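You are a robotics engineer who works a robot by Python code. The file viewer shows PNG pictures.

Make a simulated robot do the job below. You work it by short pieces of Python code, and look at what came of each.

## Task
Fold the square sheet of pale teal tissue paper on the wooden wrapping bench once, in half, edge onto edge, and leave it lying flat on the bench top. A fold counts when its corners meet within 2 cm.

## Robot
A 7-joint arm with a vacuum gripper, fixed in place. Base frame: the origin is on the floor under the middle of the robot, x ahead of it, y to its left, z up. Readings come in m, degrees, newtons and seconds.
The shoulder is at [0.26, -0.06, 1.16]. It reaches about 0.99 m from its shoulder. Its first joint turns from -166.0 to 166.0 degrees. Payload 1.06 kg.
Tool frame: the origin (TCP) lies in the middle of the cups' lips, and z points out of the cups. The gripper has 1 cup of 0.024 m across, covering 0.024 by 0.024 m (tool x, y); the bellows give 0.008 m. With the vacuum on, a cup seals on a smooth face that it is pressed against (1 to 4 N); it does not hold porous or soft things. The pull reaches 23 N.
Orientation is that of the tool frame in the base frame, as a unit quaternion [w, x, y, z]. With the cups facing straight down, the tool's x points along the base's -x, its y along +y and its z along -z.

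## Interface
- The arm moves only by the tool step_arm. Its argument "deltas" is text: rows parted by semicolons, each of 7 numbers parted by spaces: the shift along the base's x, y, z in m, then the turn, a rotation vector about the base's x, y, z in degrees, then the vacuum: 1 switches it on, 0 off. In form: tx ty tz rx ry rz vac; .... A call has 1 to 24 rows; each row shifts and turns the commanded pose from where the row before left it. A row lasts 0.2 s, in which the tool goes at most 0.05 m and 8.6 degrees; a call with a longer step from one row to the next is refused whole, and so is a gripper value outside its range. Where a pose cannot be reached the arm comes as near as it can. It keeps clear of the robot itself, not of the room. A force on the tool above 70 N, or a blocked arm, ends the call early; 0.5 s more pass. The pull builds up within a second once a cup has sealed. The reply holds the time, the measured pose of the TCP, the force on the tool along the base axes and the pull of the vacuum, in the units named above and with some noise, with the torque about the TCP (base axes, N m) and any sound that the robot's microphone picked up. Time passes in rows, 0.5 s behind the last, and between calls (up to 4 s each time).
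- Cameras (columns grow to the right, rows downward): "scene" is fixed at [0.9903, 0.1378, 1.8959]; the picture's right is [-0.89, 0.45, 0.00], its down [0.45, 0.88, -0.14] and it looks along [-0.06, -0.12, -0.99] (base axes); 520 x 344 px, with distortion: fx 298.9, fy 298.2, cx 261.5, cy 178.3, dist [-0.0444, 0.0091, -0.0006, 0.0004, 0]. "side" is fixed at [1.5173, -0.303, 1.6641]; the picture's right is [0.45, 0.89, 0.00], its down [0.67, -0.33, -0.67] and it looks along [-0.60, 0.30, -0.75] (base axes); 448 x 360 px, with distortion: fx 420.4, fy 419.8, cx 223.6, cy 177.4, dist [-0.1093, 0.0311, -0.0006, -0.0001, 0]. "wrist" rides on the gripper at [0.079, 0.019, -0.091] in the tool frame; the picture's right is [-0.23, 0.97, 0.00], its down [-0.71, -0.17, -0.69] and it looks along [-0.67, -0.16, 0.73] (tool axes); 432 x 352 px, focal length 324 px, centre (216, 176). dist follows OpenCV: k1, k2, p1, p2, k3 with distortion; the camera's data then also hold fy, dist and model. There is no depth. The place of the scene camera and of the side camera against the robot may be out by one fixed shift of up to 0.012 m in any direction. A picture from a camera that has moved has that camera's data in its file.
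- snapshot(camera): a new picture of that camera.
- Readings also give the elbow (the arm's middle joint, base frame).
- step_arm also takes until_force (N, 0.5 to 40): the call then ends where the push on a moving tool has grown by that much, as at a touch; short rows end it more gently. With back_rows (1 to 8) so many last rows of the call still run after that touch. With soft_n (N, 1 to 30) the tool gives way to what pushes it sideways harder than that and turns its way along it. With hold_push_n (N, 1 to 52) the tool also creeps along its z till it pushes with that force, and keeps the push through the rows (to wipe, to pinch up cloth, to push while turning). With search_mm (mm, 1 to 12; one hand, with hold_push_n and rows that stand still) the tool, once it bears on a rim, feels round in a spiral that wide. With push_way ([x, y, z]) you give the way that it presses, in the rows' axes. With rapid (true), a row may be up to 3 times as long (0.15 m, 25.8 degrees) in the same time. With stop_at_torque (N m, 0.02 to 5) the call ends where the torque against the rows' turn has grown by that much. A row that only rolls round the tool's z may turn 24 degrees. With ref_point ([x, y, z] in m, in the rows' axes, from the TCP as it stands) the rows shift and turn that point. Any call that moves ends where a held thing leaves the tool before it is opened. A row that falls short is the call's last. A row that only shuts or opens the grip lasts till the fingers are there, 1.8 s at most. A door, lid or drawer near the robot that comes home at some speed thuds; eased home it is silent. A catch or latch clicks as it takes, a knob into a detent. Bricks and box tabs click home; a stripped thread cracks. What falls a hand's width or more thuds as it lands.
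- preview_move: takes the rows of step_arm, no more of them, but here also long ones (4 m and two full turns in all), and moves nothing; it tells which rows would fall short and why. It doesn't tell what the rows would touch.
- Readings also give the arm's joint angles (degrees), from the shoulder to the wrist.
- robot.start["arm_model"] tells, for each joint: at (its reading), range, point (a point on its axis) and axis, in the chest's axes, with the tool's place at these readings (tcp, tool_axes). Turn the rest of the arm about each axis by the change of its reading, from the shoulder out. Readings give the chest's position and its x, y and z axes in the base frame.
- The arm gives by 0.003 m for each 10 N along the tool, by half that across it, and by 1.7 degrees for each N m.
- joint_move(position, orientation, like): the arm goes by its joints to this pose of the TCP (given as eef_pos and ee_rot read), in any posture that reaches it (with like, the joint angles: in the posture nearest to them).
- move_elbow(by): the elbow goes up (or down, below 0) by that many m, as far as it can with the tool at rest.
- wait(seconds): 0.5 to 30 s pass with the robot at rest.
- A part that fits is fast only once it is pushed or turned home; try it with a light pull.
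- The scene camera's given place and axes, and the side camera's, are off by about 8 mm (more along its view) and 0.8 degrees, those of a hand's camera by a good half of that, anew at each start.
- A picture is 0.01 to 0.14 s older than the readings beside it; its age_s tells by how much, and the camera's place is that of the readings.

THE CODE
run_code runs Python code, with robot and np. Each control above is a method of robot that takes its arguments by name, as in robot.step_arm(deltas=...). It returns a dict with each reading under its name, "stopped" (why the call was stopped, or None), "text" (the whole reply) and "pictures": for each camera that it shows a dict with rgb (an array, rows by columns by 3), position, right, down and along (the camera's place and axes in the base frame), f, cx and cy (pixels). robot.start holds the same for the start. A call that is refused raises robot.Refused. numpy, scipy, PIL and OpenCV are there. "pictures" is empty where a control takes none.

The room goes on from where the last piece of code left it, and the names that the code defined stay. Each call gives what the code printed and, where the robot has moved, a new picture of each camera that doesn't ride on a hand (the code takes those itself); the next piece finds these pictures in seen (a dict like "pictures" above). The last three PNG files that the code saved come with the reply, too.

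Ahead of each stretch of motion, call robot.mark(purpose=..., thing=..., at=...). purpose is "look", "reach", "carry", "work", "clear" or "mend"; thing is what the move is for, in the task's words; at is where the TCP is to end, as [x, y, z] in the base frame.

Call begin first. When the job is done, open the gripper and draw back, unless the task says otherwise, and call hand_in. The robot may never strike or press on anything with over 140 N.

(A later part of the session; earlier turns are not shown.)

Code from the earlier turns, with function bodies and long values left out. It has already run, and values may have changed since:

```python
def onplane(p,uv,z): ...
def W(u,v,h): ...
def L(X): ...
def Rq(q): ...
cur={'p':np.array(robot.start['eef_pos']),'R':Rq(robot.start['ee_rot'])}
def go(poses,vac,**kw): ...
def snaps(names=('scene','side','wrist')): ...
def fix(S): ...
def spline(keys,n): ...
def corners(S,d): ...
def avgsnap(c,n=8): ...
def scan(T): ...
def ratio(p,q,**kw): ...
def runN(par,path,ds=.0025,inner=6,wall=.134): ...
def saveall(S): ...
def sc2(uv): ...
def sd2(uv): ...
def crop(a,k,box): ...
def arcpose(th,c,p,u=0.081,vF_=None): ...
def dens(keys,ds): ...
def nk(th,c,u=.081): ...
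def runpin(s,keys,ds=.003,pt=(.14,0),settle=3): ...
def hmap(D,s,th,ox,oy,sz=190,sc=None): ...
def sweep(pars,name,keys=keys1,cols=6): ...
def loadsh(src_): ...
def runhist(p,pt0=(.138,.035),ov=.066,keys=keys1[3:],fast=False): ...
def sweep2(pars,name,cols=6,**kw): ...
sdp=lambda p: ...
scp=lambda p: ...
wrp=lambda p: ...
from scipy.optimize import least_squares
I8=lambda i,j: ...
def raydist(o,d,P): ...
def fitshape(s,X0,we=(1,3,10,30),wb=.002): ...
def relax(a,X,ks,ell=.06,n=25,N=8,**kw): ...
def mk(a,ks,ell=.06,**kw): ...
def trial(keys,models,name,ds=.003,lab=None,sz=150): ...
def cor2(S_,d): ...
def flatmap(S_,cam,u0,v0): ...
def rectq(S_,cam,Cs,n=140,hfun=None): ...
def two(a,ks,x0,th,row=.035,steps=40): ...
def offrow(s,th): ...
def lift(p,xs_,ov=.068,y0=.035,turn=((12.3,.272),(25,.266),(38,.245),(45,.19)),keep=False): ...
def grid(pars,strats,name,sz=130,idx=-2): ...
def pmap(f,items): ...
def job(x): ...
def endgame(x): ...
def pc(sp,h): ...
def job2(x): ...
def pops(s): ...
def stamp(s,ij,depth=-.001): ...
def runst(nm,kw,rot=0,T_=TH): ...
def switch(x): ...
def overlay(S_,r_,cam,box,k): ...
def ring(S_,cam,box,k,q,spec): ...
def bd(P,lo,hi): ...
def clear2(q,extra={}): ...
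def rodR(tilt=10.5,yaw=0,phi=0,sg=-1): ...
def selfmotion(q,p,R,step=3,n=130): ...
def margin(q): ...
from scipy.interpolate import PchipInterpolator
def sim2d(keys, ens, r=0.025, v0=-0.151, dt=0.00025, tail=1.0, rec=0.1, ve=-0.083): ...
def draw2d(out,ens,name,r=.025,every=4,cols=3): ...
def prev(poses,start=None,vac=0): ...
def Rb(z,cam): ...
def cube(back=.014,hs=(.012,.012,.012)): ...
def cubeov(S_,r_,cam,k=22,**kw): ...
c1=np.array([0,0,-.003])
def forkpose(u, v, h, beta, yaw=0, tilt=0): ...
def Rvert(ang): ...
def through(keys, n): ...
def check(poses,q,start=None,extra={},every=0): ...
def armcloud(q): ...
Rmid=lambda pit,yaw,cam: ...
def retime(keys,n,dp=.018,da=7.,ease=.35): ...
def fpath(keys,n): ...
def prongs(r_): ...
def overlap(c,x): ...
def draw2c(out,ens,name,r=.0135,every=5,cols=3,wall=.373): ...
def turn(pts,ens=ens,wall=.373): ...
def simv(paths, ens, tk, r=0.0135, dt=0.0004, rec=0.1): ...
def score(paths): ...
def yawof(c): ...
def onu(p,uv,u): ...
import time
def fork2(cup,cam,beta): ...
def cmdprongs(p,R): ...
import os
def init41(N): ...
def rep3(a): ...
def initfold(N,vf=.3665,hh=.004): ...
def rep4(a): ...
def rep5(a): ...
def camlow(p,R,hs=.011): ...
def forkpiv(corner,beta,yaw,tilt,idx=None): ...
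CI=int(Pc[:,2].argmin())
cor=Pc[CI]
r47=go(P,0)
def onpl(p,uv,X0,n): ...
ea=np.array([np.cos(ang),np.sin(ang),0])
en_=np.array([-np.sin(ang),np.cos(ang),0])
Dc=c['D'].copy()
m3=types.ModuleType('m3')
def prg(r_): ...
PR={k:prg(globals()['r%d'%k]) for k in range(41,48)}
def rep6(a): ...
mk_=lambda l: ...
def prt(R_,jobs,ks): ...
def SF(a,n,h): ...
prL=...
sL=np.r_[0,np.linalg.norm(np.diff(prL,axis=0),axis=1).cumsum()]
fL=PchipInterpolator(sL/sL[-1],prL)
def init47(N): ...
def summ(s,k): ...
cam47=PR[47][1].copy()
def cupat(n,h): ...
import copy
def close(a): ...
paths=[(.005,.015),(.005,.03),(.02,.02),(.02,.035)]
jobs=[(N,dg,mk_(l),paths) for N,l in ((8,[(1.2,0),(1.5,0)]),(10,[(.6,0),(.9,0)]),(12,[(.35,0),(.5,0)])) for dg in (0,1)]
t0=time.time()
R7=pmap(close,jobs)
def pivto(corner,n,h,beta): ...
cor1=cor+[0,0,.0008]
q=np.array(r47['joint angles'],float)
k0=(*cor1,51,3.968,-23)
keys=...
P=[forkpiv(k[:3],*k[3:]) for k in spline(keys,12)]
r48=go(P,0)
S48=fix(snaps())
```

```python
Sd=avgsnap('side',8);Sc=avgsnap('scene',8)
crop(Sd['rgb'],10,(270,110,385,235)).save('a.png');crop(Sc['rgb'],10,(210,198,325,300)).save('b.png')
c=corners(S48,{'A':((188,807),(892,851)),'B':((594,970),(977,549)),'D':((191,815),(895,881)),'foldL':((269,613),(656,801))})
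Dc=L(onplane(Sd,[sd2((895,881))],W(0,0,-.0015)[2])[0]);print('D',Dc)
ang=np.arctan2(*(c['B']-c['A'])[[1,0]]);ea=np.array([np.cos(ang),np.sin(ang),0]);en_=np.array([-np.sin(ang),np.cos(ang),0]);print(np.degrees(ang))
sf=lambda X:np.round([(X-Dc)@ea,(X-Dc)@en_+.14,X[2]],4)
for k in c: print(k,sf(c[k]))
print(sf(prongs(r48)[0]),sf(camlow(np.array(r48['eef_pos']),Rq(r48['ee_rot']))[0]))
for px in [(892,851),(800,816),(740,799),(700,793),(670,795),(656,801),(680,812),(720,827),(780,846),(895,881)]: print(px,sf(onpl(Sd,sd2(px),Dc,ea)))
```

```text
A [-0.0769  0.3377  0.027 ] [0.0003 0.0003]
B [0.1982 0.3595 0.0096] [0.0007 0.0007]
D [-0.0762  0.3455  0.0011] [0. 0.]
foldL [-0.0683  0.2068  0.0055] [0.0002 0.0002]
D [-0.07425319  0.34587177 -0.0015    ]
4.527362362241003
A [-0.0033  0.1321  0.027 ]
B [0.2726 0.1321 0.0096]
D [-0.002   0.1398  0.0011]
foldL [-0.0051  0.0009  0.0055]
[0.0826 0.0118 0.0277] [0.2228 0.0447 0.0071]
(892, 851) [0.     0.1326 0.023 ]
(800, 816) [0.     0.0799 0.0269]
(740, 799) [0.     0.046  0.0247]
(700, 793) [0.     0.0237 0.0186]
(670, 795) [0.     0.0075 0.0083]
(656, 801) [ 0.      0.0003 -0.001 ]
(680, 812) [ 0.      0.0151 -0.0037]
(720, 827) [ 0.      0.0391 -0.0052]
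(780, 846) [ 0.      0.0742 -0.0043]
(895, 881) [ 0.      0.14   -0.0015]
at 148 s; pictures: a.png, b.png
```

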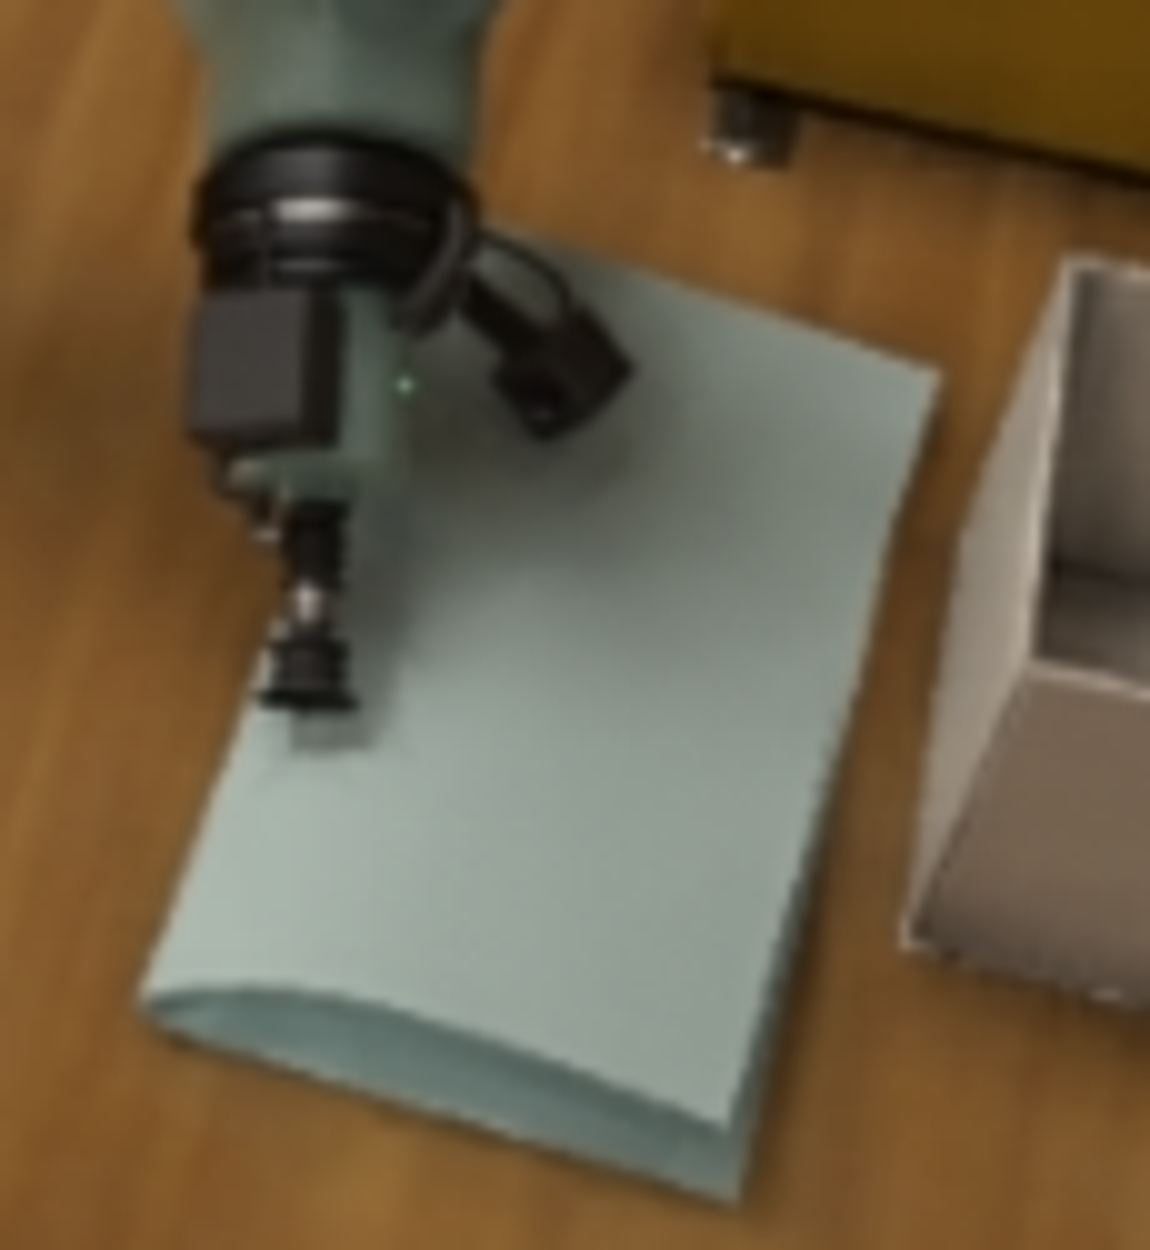

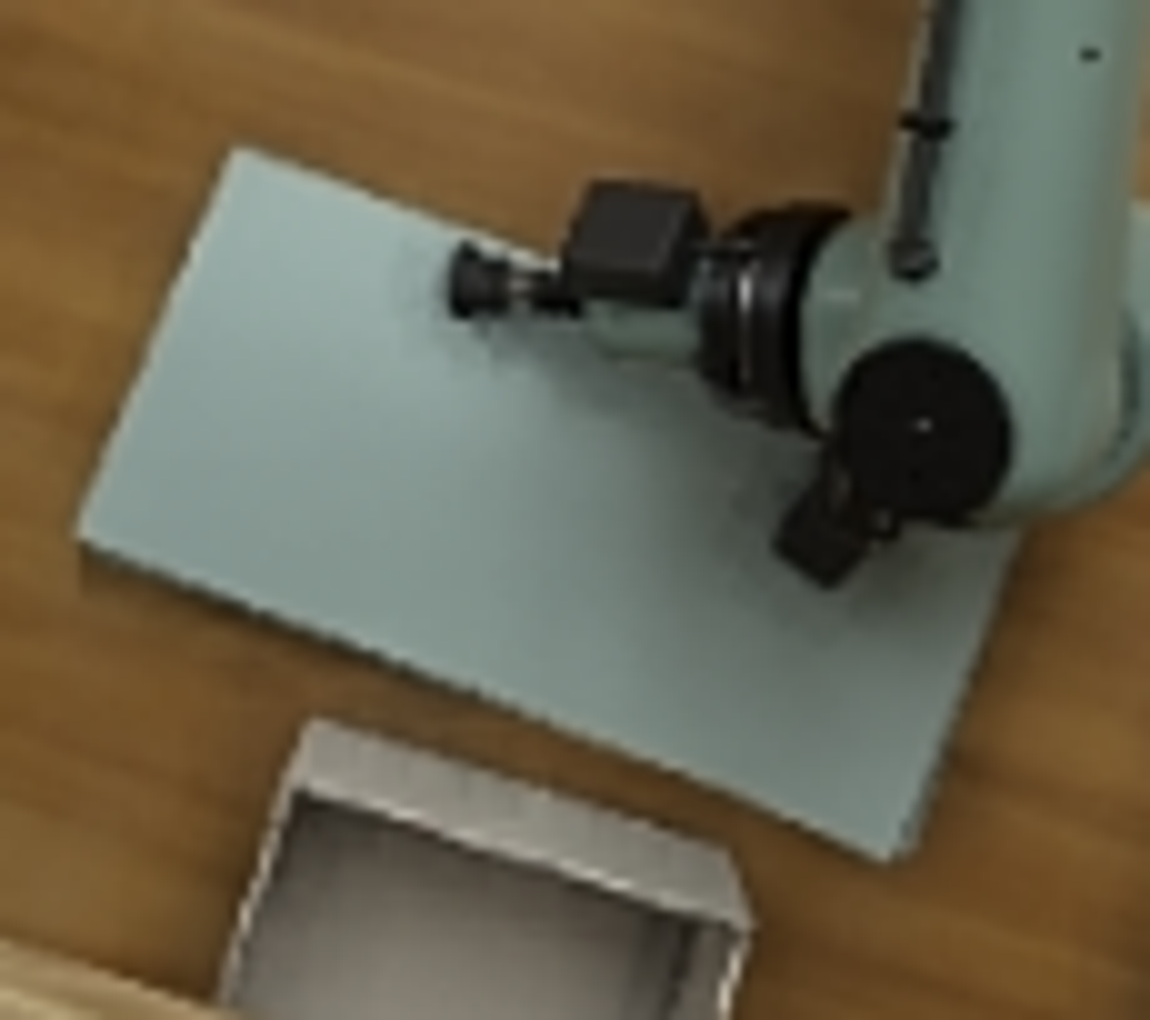

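```python
q=np.array(r48['joint angles'],float)
Pc=np.array([L(x) for x in cur['p']+cur['R'].apply(cube(hs=(.011,)*3))]);cor2_=Pc[CI];cc=sf(cmdprongs(cur['p'],cur['R'])[0]);print(cor2_,cc)
c3=cor2_-[0,0,.0012]
keys=[(0,*pivto(cor2_,cc[1],cc[2],49)),(.5,*pivto((cor2_+c3)/2,cc[1]+.003,.0185,49)),(1,*pivto(c3,cc[1]+.004,.0095,49))]
P=[forkpiv(k[:3],*k[3:]) for k in spline(keys,7)];qn=check(P,q)
for p,R in P: print(sf(L(p+R.apply(c1))),camlow(p,R)[:2,2].round(4),(L(p)[2]-.012*np.sqrt(1-R.apply([0,0,1])[2]**2)).round(4))
robot.mark(purpose='work',thing='fold of the tissue paper',at=[float(x) for x in P[-1][0]])
r49=go(P,0,until_force=2.5)
S49=fix(snaps()); saveall(S49); print(sf(prongs(r49)[0]),camlow(np.array(r49['eef_pos']),Rq(r49['ee_rot']))[0],r49['torque'])
```

```text
[0.15689136 0.26630916 0.00734754] [0.0838 0.0102 0.0285]
step 0.003 1.2 margin 29 dq 1 err 0.0000 {'bench': (-0.002, 'tool', 6), 'cart': (0.129, 'upper', 5), 'box': (0.09, 'cam', 0), 'disp': (0.102, 'wrist', 0), 'shelf': (0.11, 'fend', 0)} 
   q [  3  89  73  57  43 -75 -45] elbow [ 0.12 -0.16  0.25] wrist [0.17  0.181 0.121] fore-end [0.135 0.199 0.177]
[0.0832 0.0113 0.0255] [0.0072 0.0078] 0.0136
[0.0827 0.0122 0.0227] [0.007  0.0072] 0.0108
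[0.0823 0.0129 0.0199] [0.0066 0.0068] 0.0081
[0.082  0.0134 0.0172] [0.0061 0.0067] 0.0054
[0.0817 0.0138 0.0145] [0.0055 0.0065] 0.0029
[0.0815 0.0141 0.012 ] [0.005  0.0063] 0.0004
[0.0815 0.0142 0.0095] [0.0045 0.0061] -0.0021
time: 150.3
eef_pos: [1.029, 0.1551, 0.9095]
ee_rot: [0.462, 0.494, 0.735, 0.041]
contact_force: [0.3, 0.4, 0.5]
torque: [-0.02, -0.02, -0.01]
pull: 0.0
joint angles: [2.3, 88.7, 72.9, 56.4, 43.6, -75.4, -44.5]
elbow: [0.6762, -0.041, 1.158]
joints allow a turn about the tool's z of: [240.0, -130.0]
chest position: [0.2615, 0.0012, 1.1599]
chest axes: [[1.0, 0.0, -0.0013], [0.0, 1.0, -0.0001], [0.0013, 0.0001, 1.0]]
stopped in row 7: the force on the tool changed by as much as was asked; the commanded pose now lies on the row's line, as far along as the tool got
t 150.3 L [0.0129 0.2276 0.0087] z [-0.789  0.23  -0.569] F [0.3, 0.4, 0.5] pull 0.0 stop stopped in row 7: the force on the tool changed by as much as was asked; the commanded pose now lies on the row's line, as far along as the tool got q [2.3, 88.7, 72.9, 56.4, 43.6, -75.4, -44.5]
[0.0799 0.0143 0.0105] [0.13406986 0.26069503 0.00464462] [-0.02, -0.02, -0.01]
at 150 s; pictures: scene, side, wrist.png, scene.png, side.png
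```

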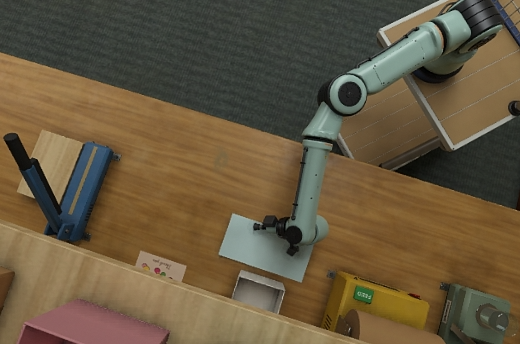

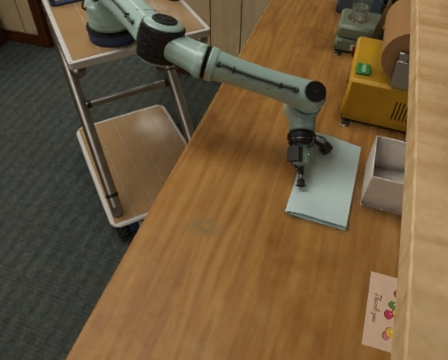

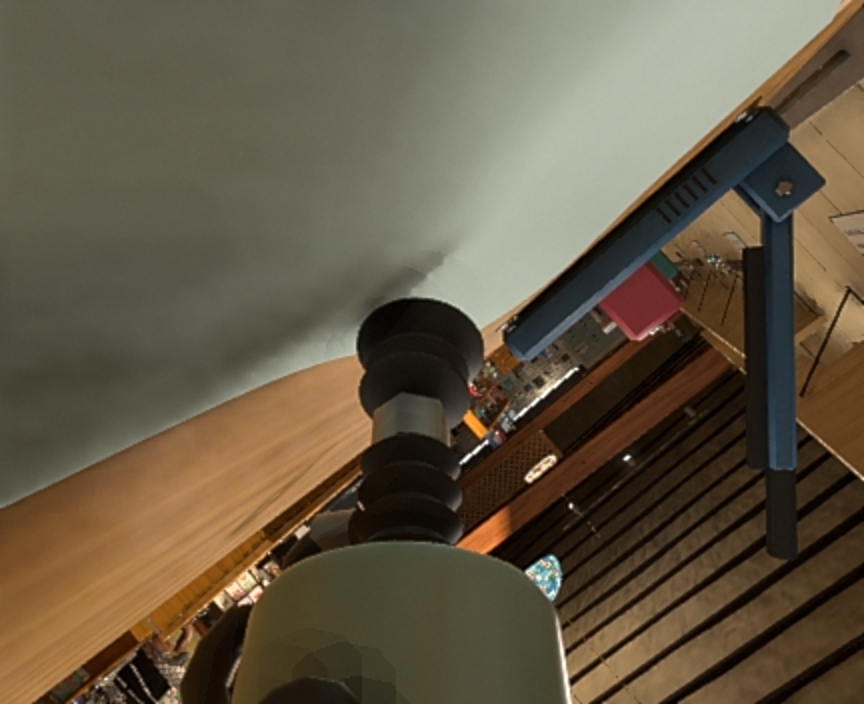

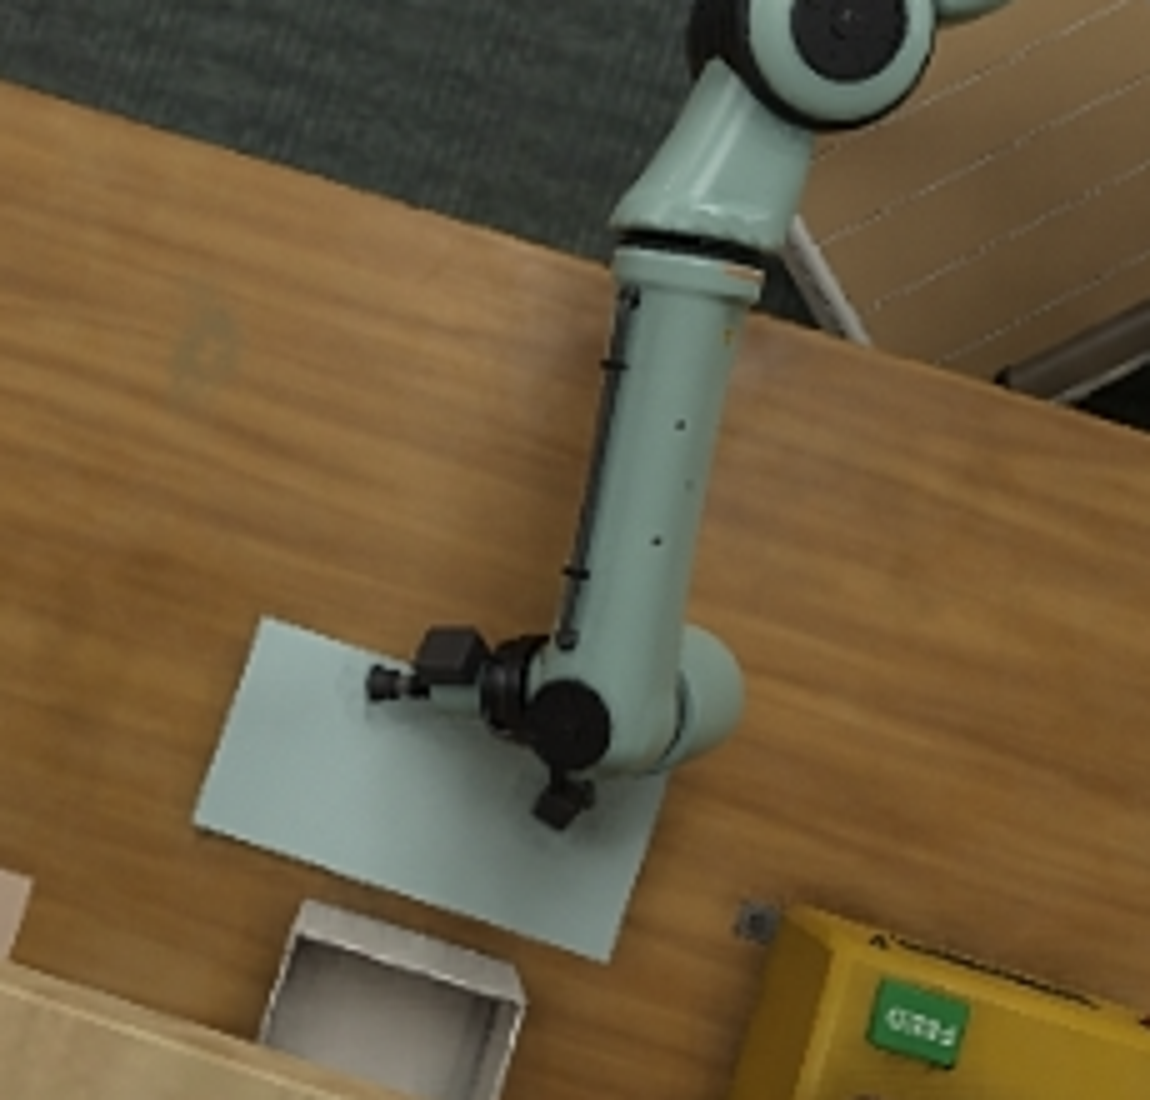

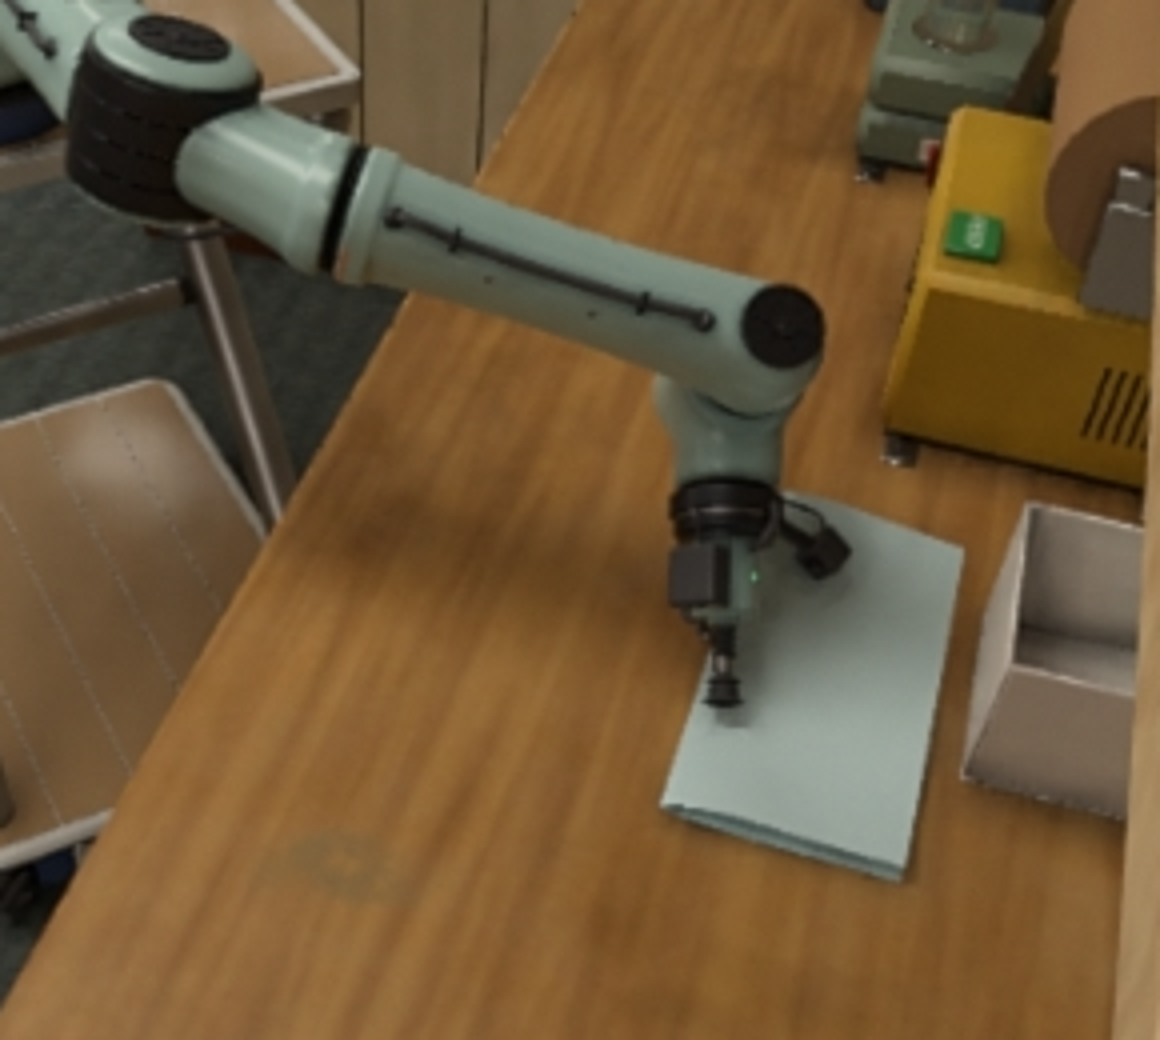

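```python
Sd=avgsnap('side',8);Sc=avgsnap('scene',8)
crop(Sd['rgb'],16,(280,185,355,238)).save('a.png');crop(Sc['rgb'],10,(210,198,325,300)).save('b.png');crop(Sd['rgb'],16,(300,120,375,165)).save('c.png')
c=corners(S49,{'A':((193,824),(906,869)),'B':((608,963),(964,549)),'foldL':((262,616),(660,805))})
Dc=L(onplane(Sd,[sd2((902,882))],W(0,0,-.0015)[2])[0]);print('D',Dc)
ang=np.arctan2(*(c['B']-c['A'])[[1,0]]);ea=np.array([np.cos(ang),np.sin(ang),0]);en_=np.array([-np.sin(ang),np.cos(ang),0]);print(np.degrees(ang))
for k in c: print(k,sf(c[k]))
print(sf(prongs(r49)[0]),[sf(x) for x in camlow(np.array(r49['eef_pos']),Rq(r49['ee_rot']))[:2]])
```

```text
A [-0.0724  0.3493  0.0091] [0. 0.]
B [ 0.2072  0.3535 -0.0007] [0.0001 0.0001]
foldL [-0.0719  0.2099  0.0074] [0.0001 0.0001]
D [-0.07367414  0.34971995 -0.0015    ]
0.8650867106130603
A [0.0013 0.1395 0.0091]
B [ 0.2809  0.1395 -0.0007]
foldL [-0.0003  0.0002  0.0074]
[0.0871 0.0158 0.0105] [array([0.2064, 0.0478, 0.0046]), array([0.2275, 0.0539, 0.0062])]
at 150 s; pictures: a.png, b.png, c.png
```

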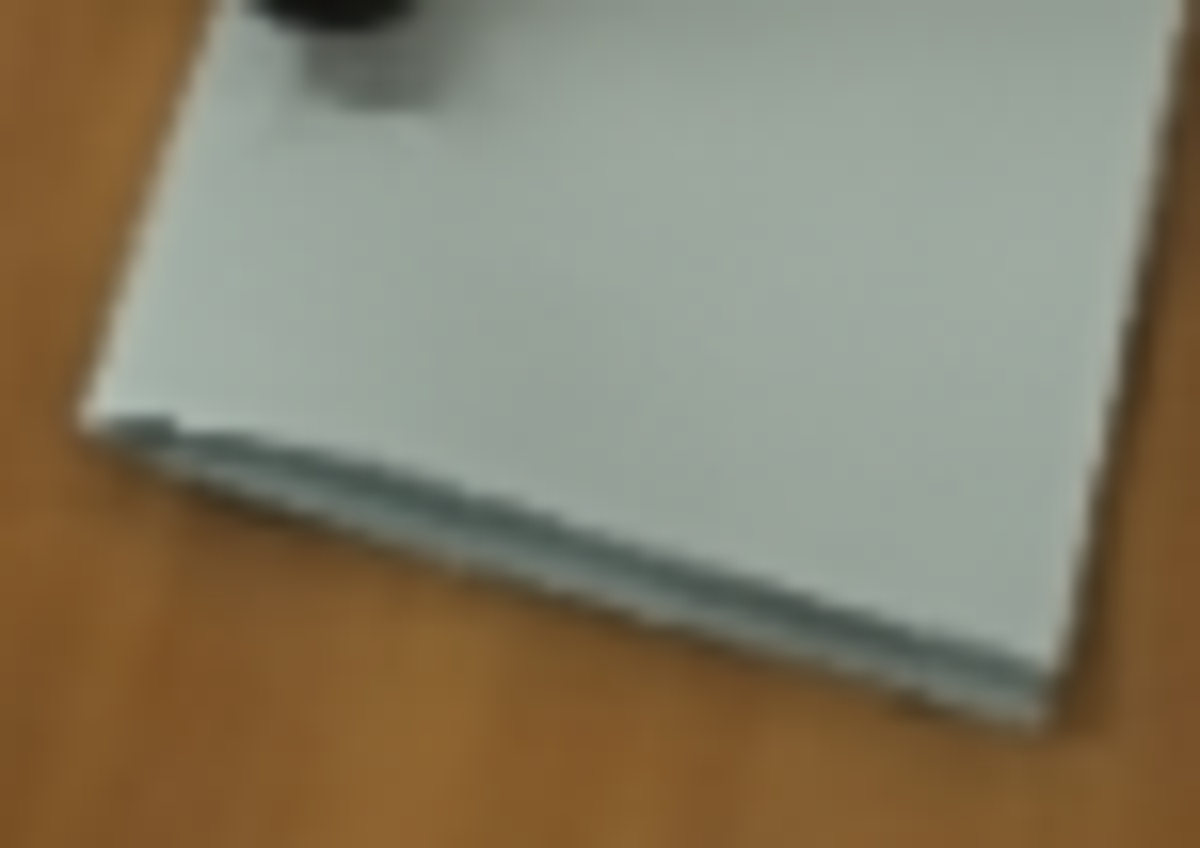

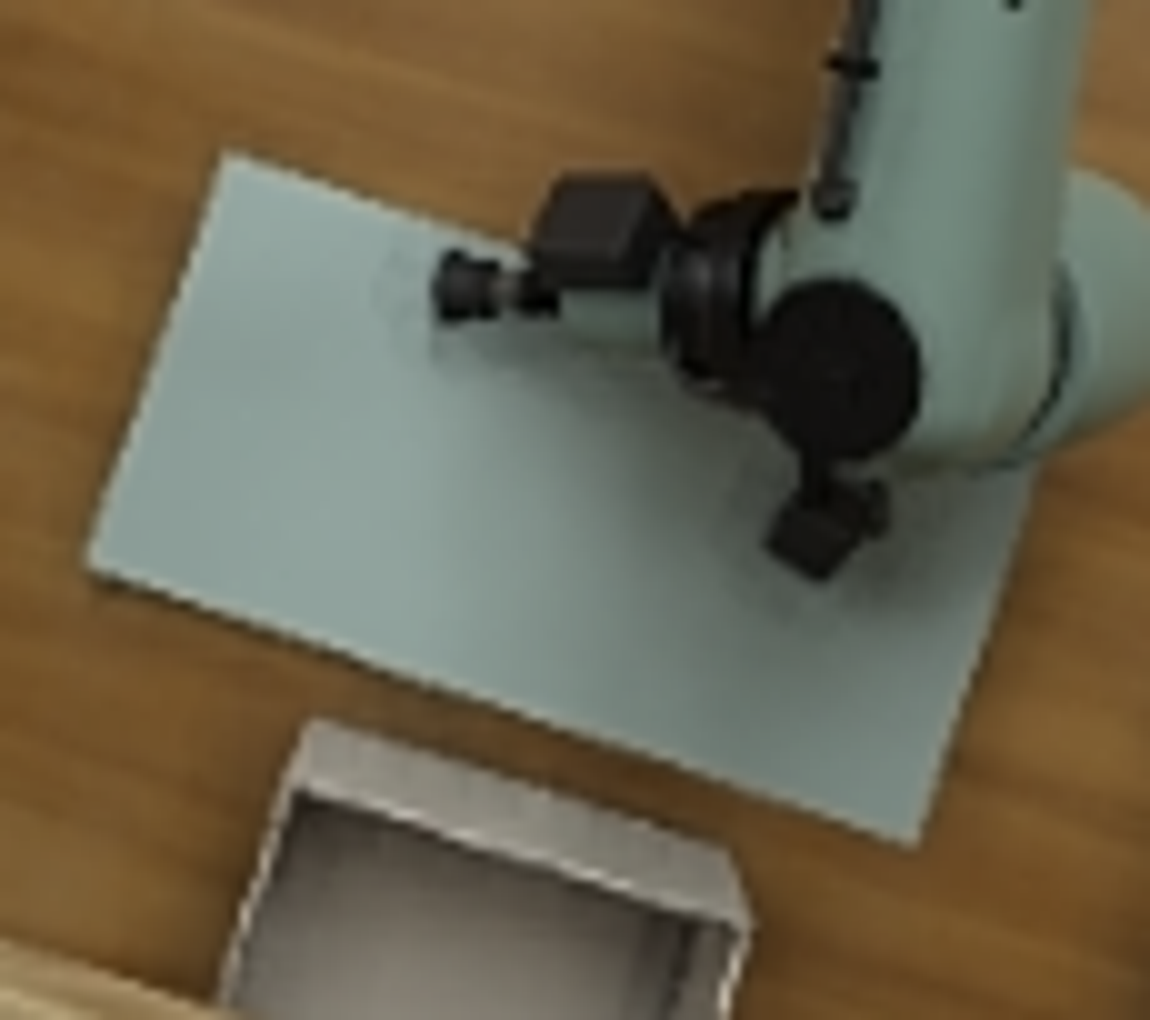

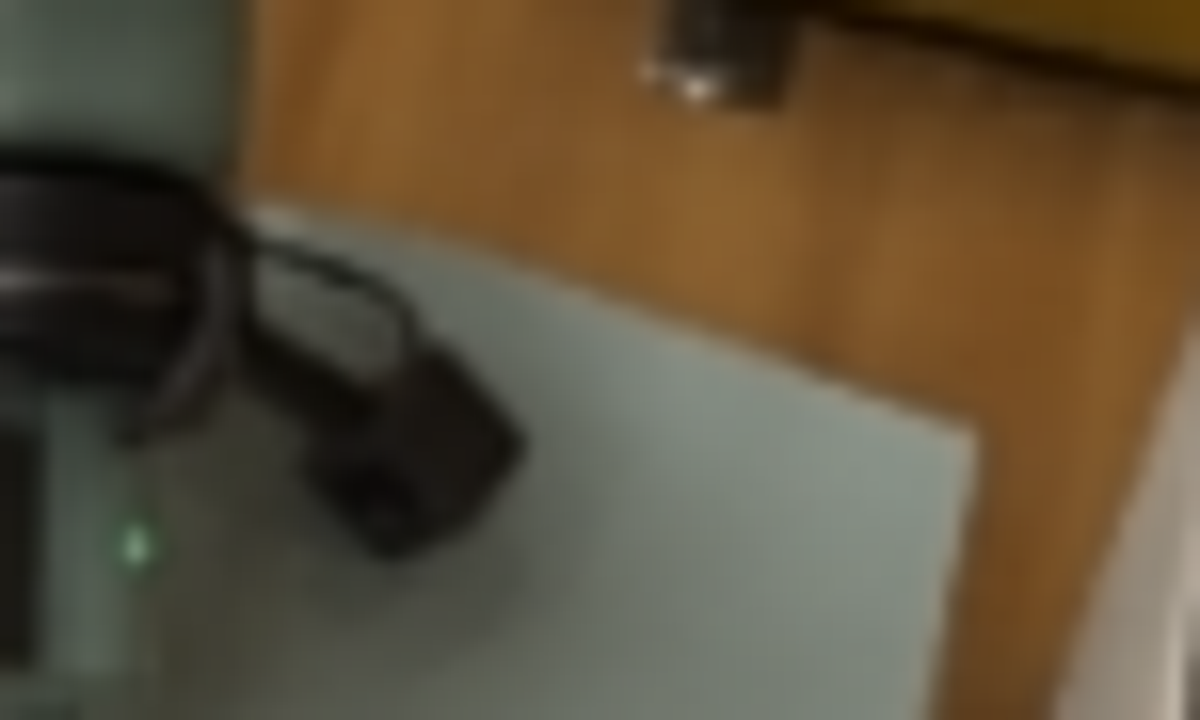

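```python
q=np.array(r49['joint angles'],float)
Pc=np.array([L(x) for x in cur['p']+cur['R'].apply(cube(hs=(.011,)*3))]);cor3=Pc[CI];cc=sf(cmdprongs(cur['p'],cur['R'])[0]);print(cor3,cc)
keys=[(0,*pivto(cor3,cc[1],cc[2],49)),(.4,*pivto(cor3+[0,0,.001],cc[1],cc[2]+.004,49)),(1.3,*pivto(cor3+[0,0,.0085],cc[1],cc[2]+.024,49)),(1.6,*pivto(cor3+[0,0,.01],cc[1],cc[2]+.027,49))]
P=[forkpiv(k[:3],*k[3:]) for k in spline(keys,8)];qn=check(P,q)
robot.mark(purpose='clear',thing='fold of the tissue paper',at=[float(x) for x in P[-1][0]])
r50=go(P,0)
S50=fix(snaps()); saveall(S50); print(sf(prongs(r50)[0]),camlow(np.array(r50['eef_pos']),Rq(r50['ee_rot']))[0])
```

```text
[0.15508161 0.26702999 0.00618564] [0.0871 0.0158 0.0105]
step 0.005 1.3 margin 29 dq 1 err 0.0000 {'bench': (0.001, 'tool', 0), 'cart': (0.129, 'upper', 0), 'box': (0.089, 'cam', 4), 'disp': (0.102, 'wrist', 6), 'shelf': (0.103, 'fend', 7)} 
   q [  1  86  70  57  41 -79 -44] elbow [ 0.13 -0.15  0.27] wrist [0.183 0.186 0.132] fore-end [0.154 0.205 0.19 ]
t 152.1 L [0.0144 0.2275 0.0352] z [-0.85   0.21  -0.483] F [1.2, -0.1, -0.1] pull 0.0 stop None q [0.7, 86.1, 70.1, 57.7, 41.5, -79.3, -43.9]
[0.0888 0.0158 0.0367] [0.15502156 0.26772611 0.01569762]
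at 152 s; pictures: scene, side, wrist.png, scene.png, side.png
```

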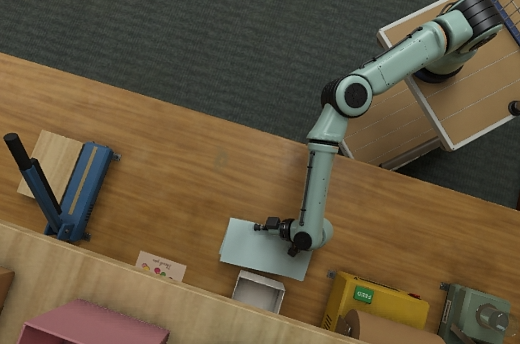

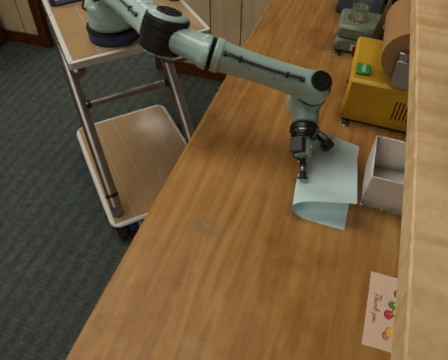

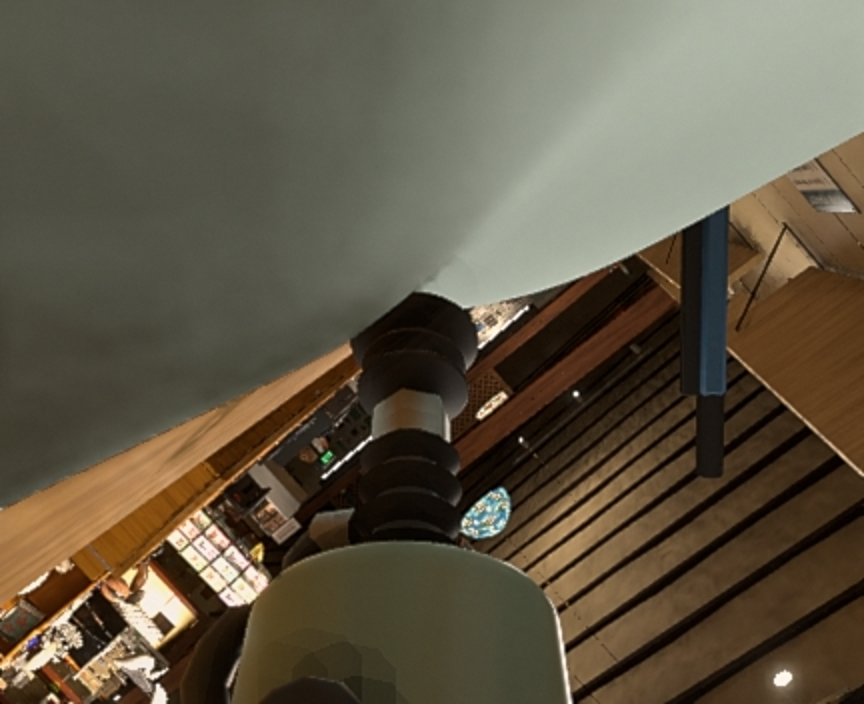

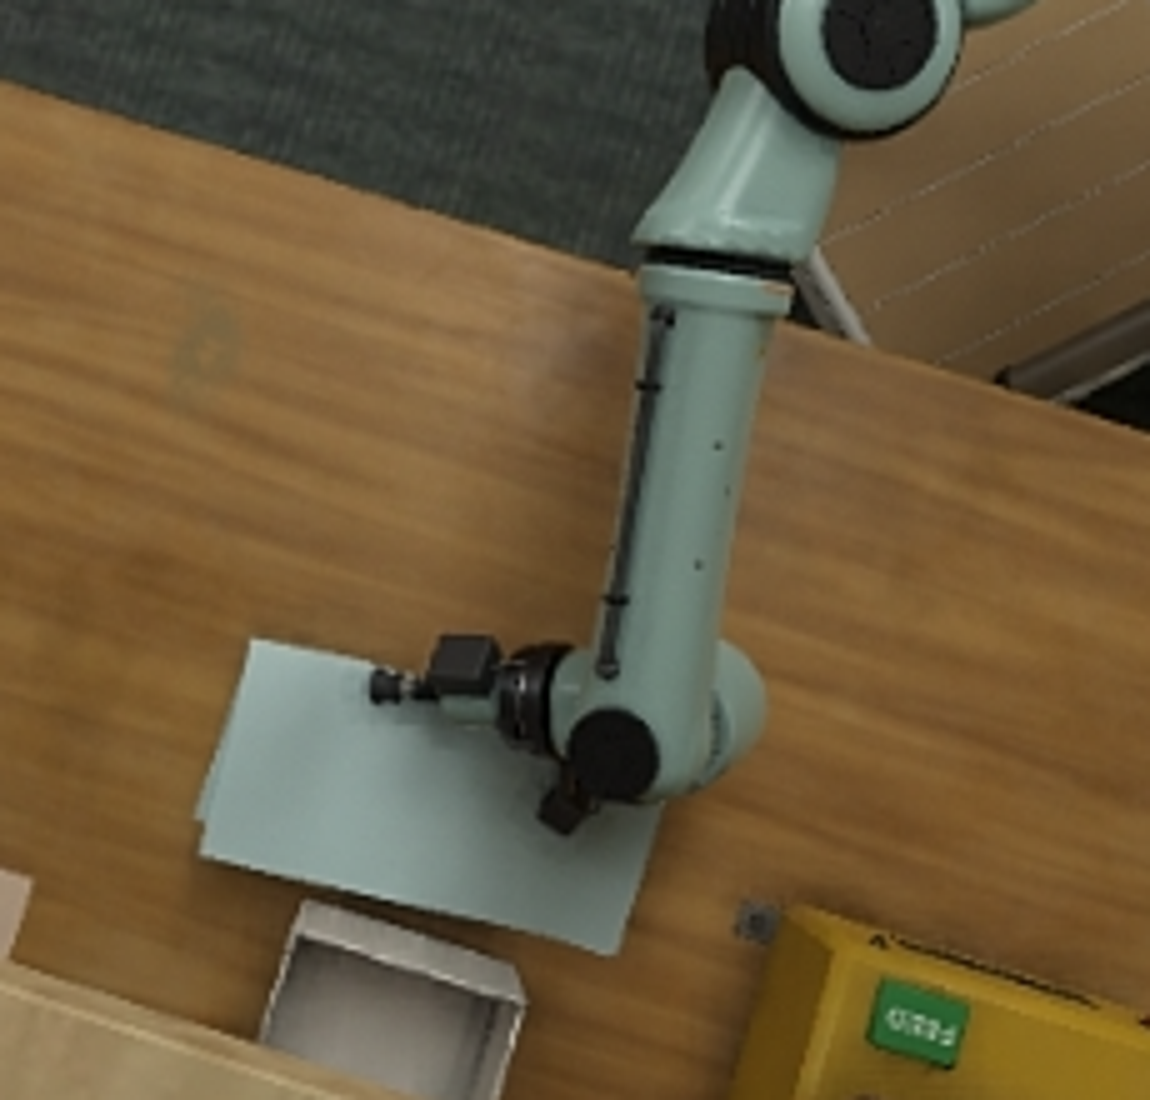

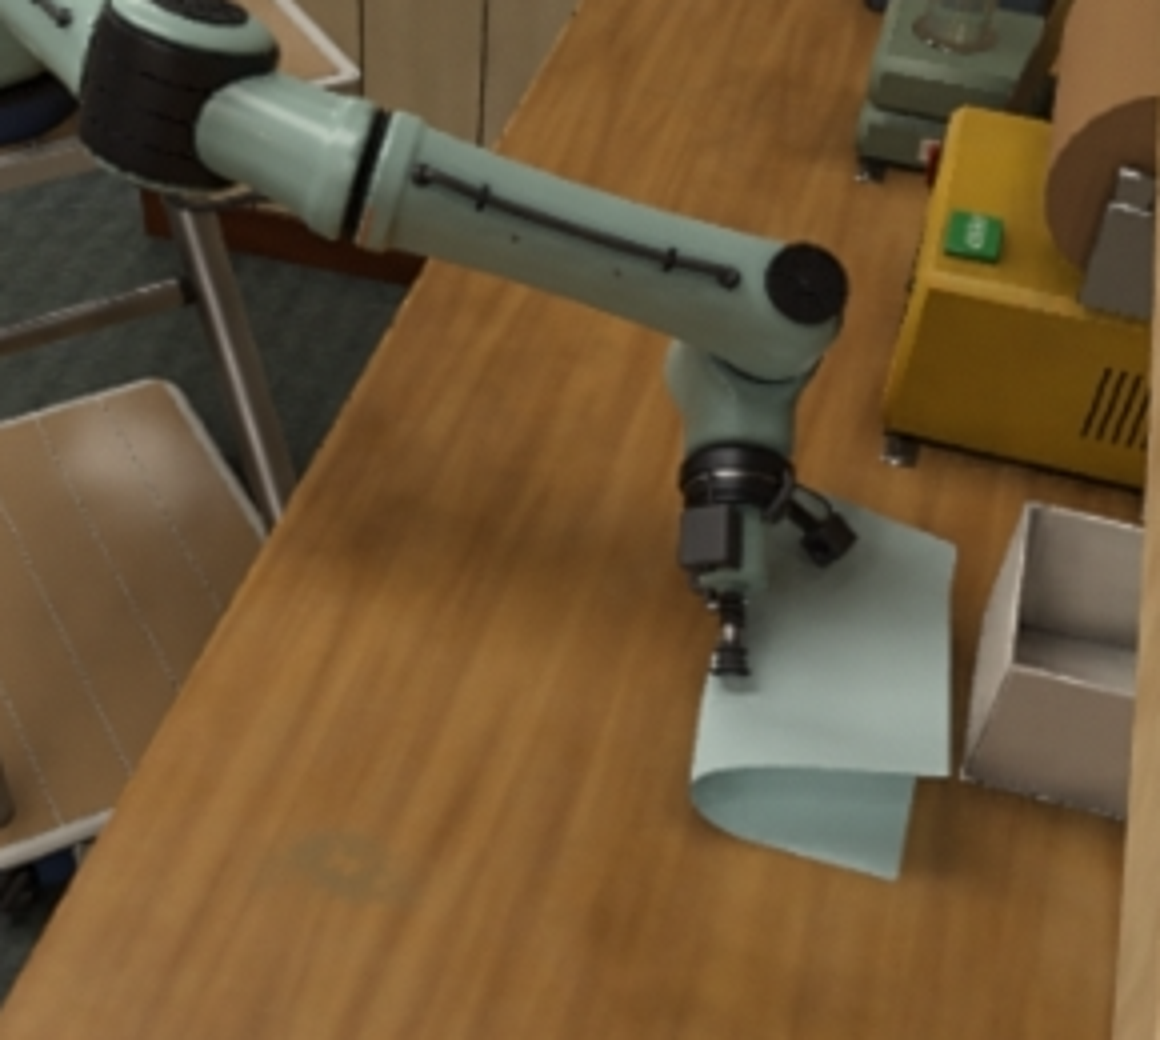

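```python
Sd=avgsnap('side',8);Sc=avgsnap('scene',8)
crop(Sd['rgb'],10,(270,110,385,235)).save('a.png');crop(Sc['rgb'],10,(210,198,325,300)).save('b.png')
c=corners(S50,{'A':((199,855),(950,776)),'B':((617,956),(957,547)),'D':((195,820),(896,880)),'foldL':((251,639),(692,790))})
Dc=c['D'].copy();ang=np.arctan2(*(c['B']-c['D'])[[1,0]]);ea=np.array([np.cos(ang),np.sin(ang),0]);en_=np.array([-np.sin(ang),np.cos(ang),0]);print(np.degrees(ang))
for k in c: print(k,sf(c[k]))
print(sf(prongs(r50)[0]),[sf(x) for x in camlow(np.array(r50['eef_pos']),Rq(r50['ee_rot']))[:2]])
oa=(c['A']-Dc)@ea;pr=[]
for px,w in [((950,776),1),((860,770),.9),((790,766),.8),((740,767),.7),((705,775),.55),((692,792),.35),((702,814),.15),((740,836),.05),((800,856),0),((896,880),0)]:
    X=onpl(Sd,sd2(px),Dc+ea*oa*w,ea);pr.append(sf(X)[1:]);print(px,pr[-1])
print('len',np.linalg.norm(np.diff(pr,axis=0),axis=1).cumsum().round(3))
print(os.cpu_count())
```

```text
A [-0.0566  0.3549  0.0753] [0.0002 0.0002]
B [ 0.2123  0.3488 -0.005 ] [0.0004 0.0004]
D [-0.0731  0.3473 -0.0017] [0.0009 0.0009]
foldL [-0.072   0.2255  0.0279] [0.0001 0.0001]
0.3081062066292065
A [0.0165 0.1475 0.0753]
B [ 0.2854  0.14   -0.005 ]
D [ 0.      0.14   -0.0017]
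foldL [0.0005 0.0182 0.0279]
[0.0894 0.0191 0.0367] [array([0.2277, 0.0592, 0.0157]), array([0.2066, 0.0528, 0.0167])]
(950, 776) [0.1477 0.0753]
(860, 770) [0.1024 0.0636]
(790, 766) [0.0663 0.054 ]
(740, 767) [0.0405 0.0444]
(705, 775) [0.0231 0.033 ]
(692, 792) [0.0183 0.0196]
(702, 814) [0.0266 0.0069]
(740, 836) [ 0.0501 -0.0014]
(800, 856) [ 0.0851 -0.0036]
(896, 880) [ 0.1391 -0.0019]
len [0.047 0.084 0.112 0.132 0.147 0.162 0.187 0.222 0.276]
2
at 153 s; pictures: a.png, b.png
```

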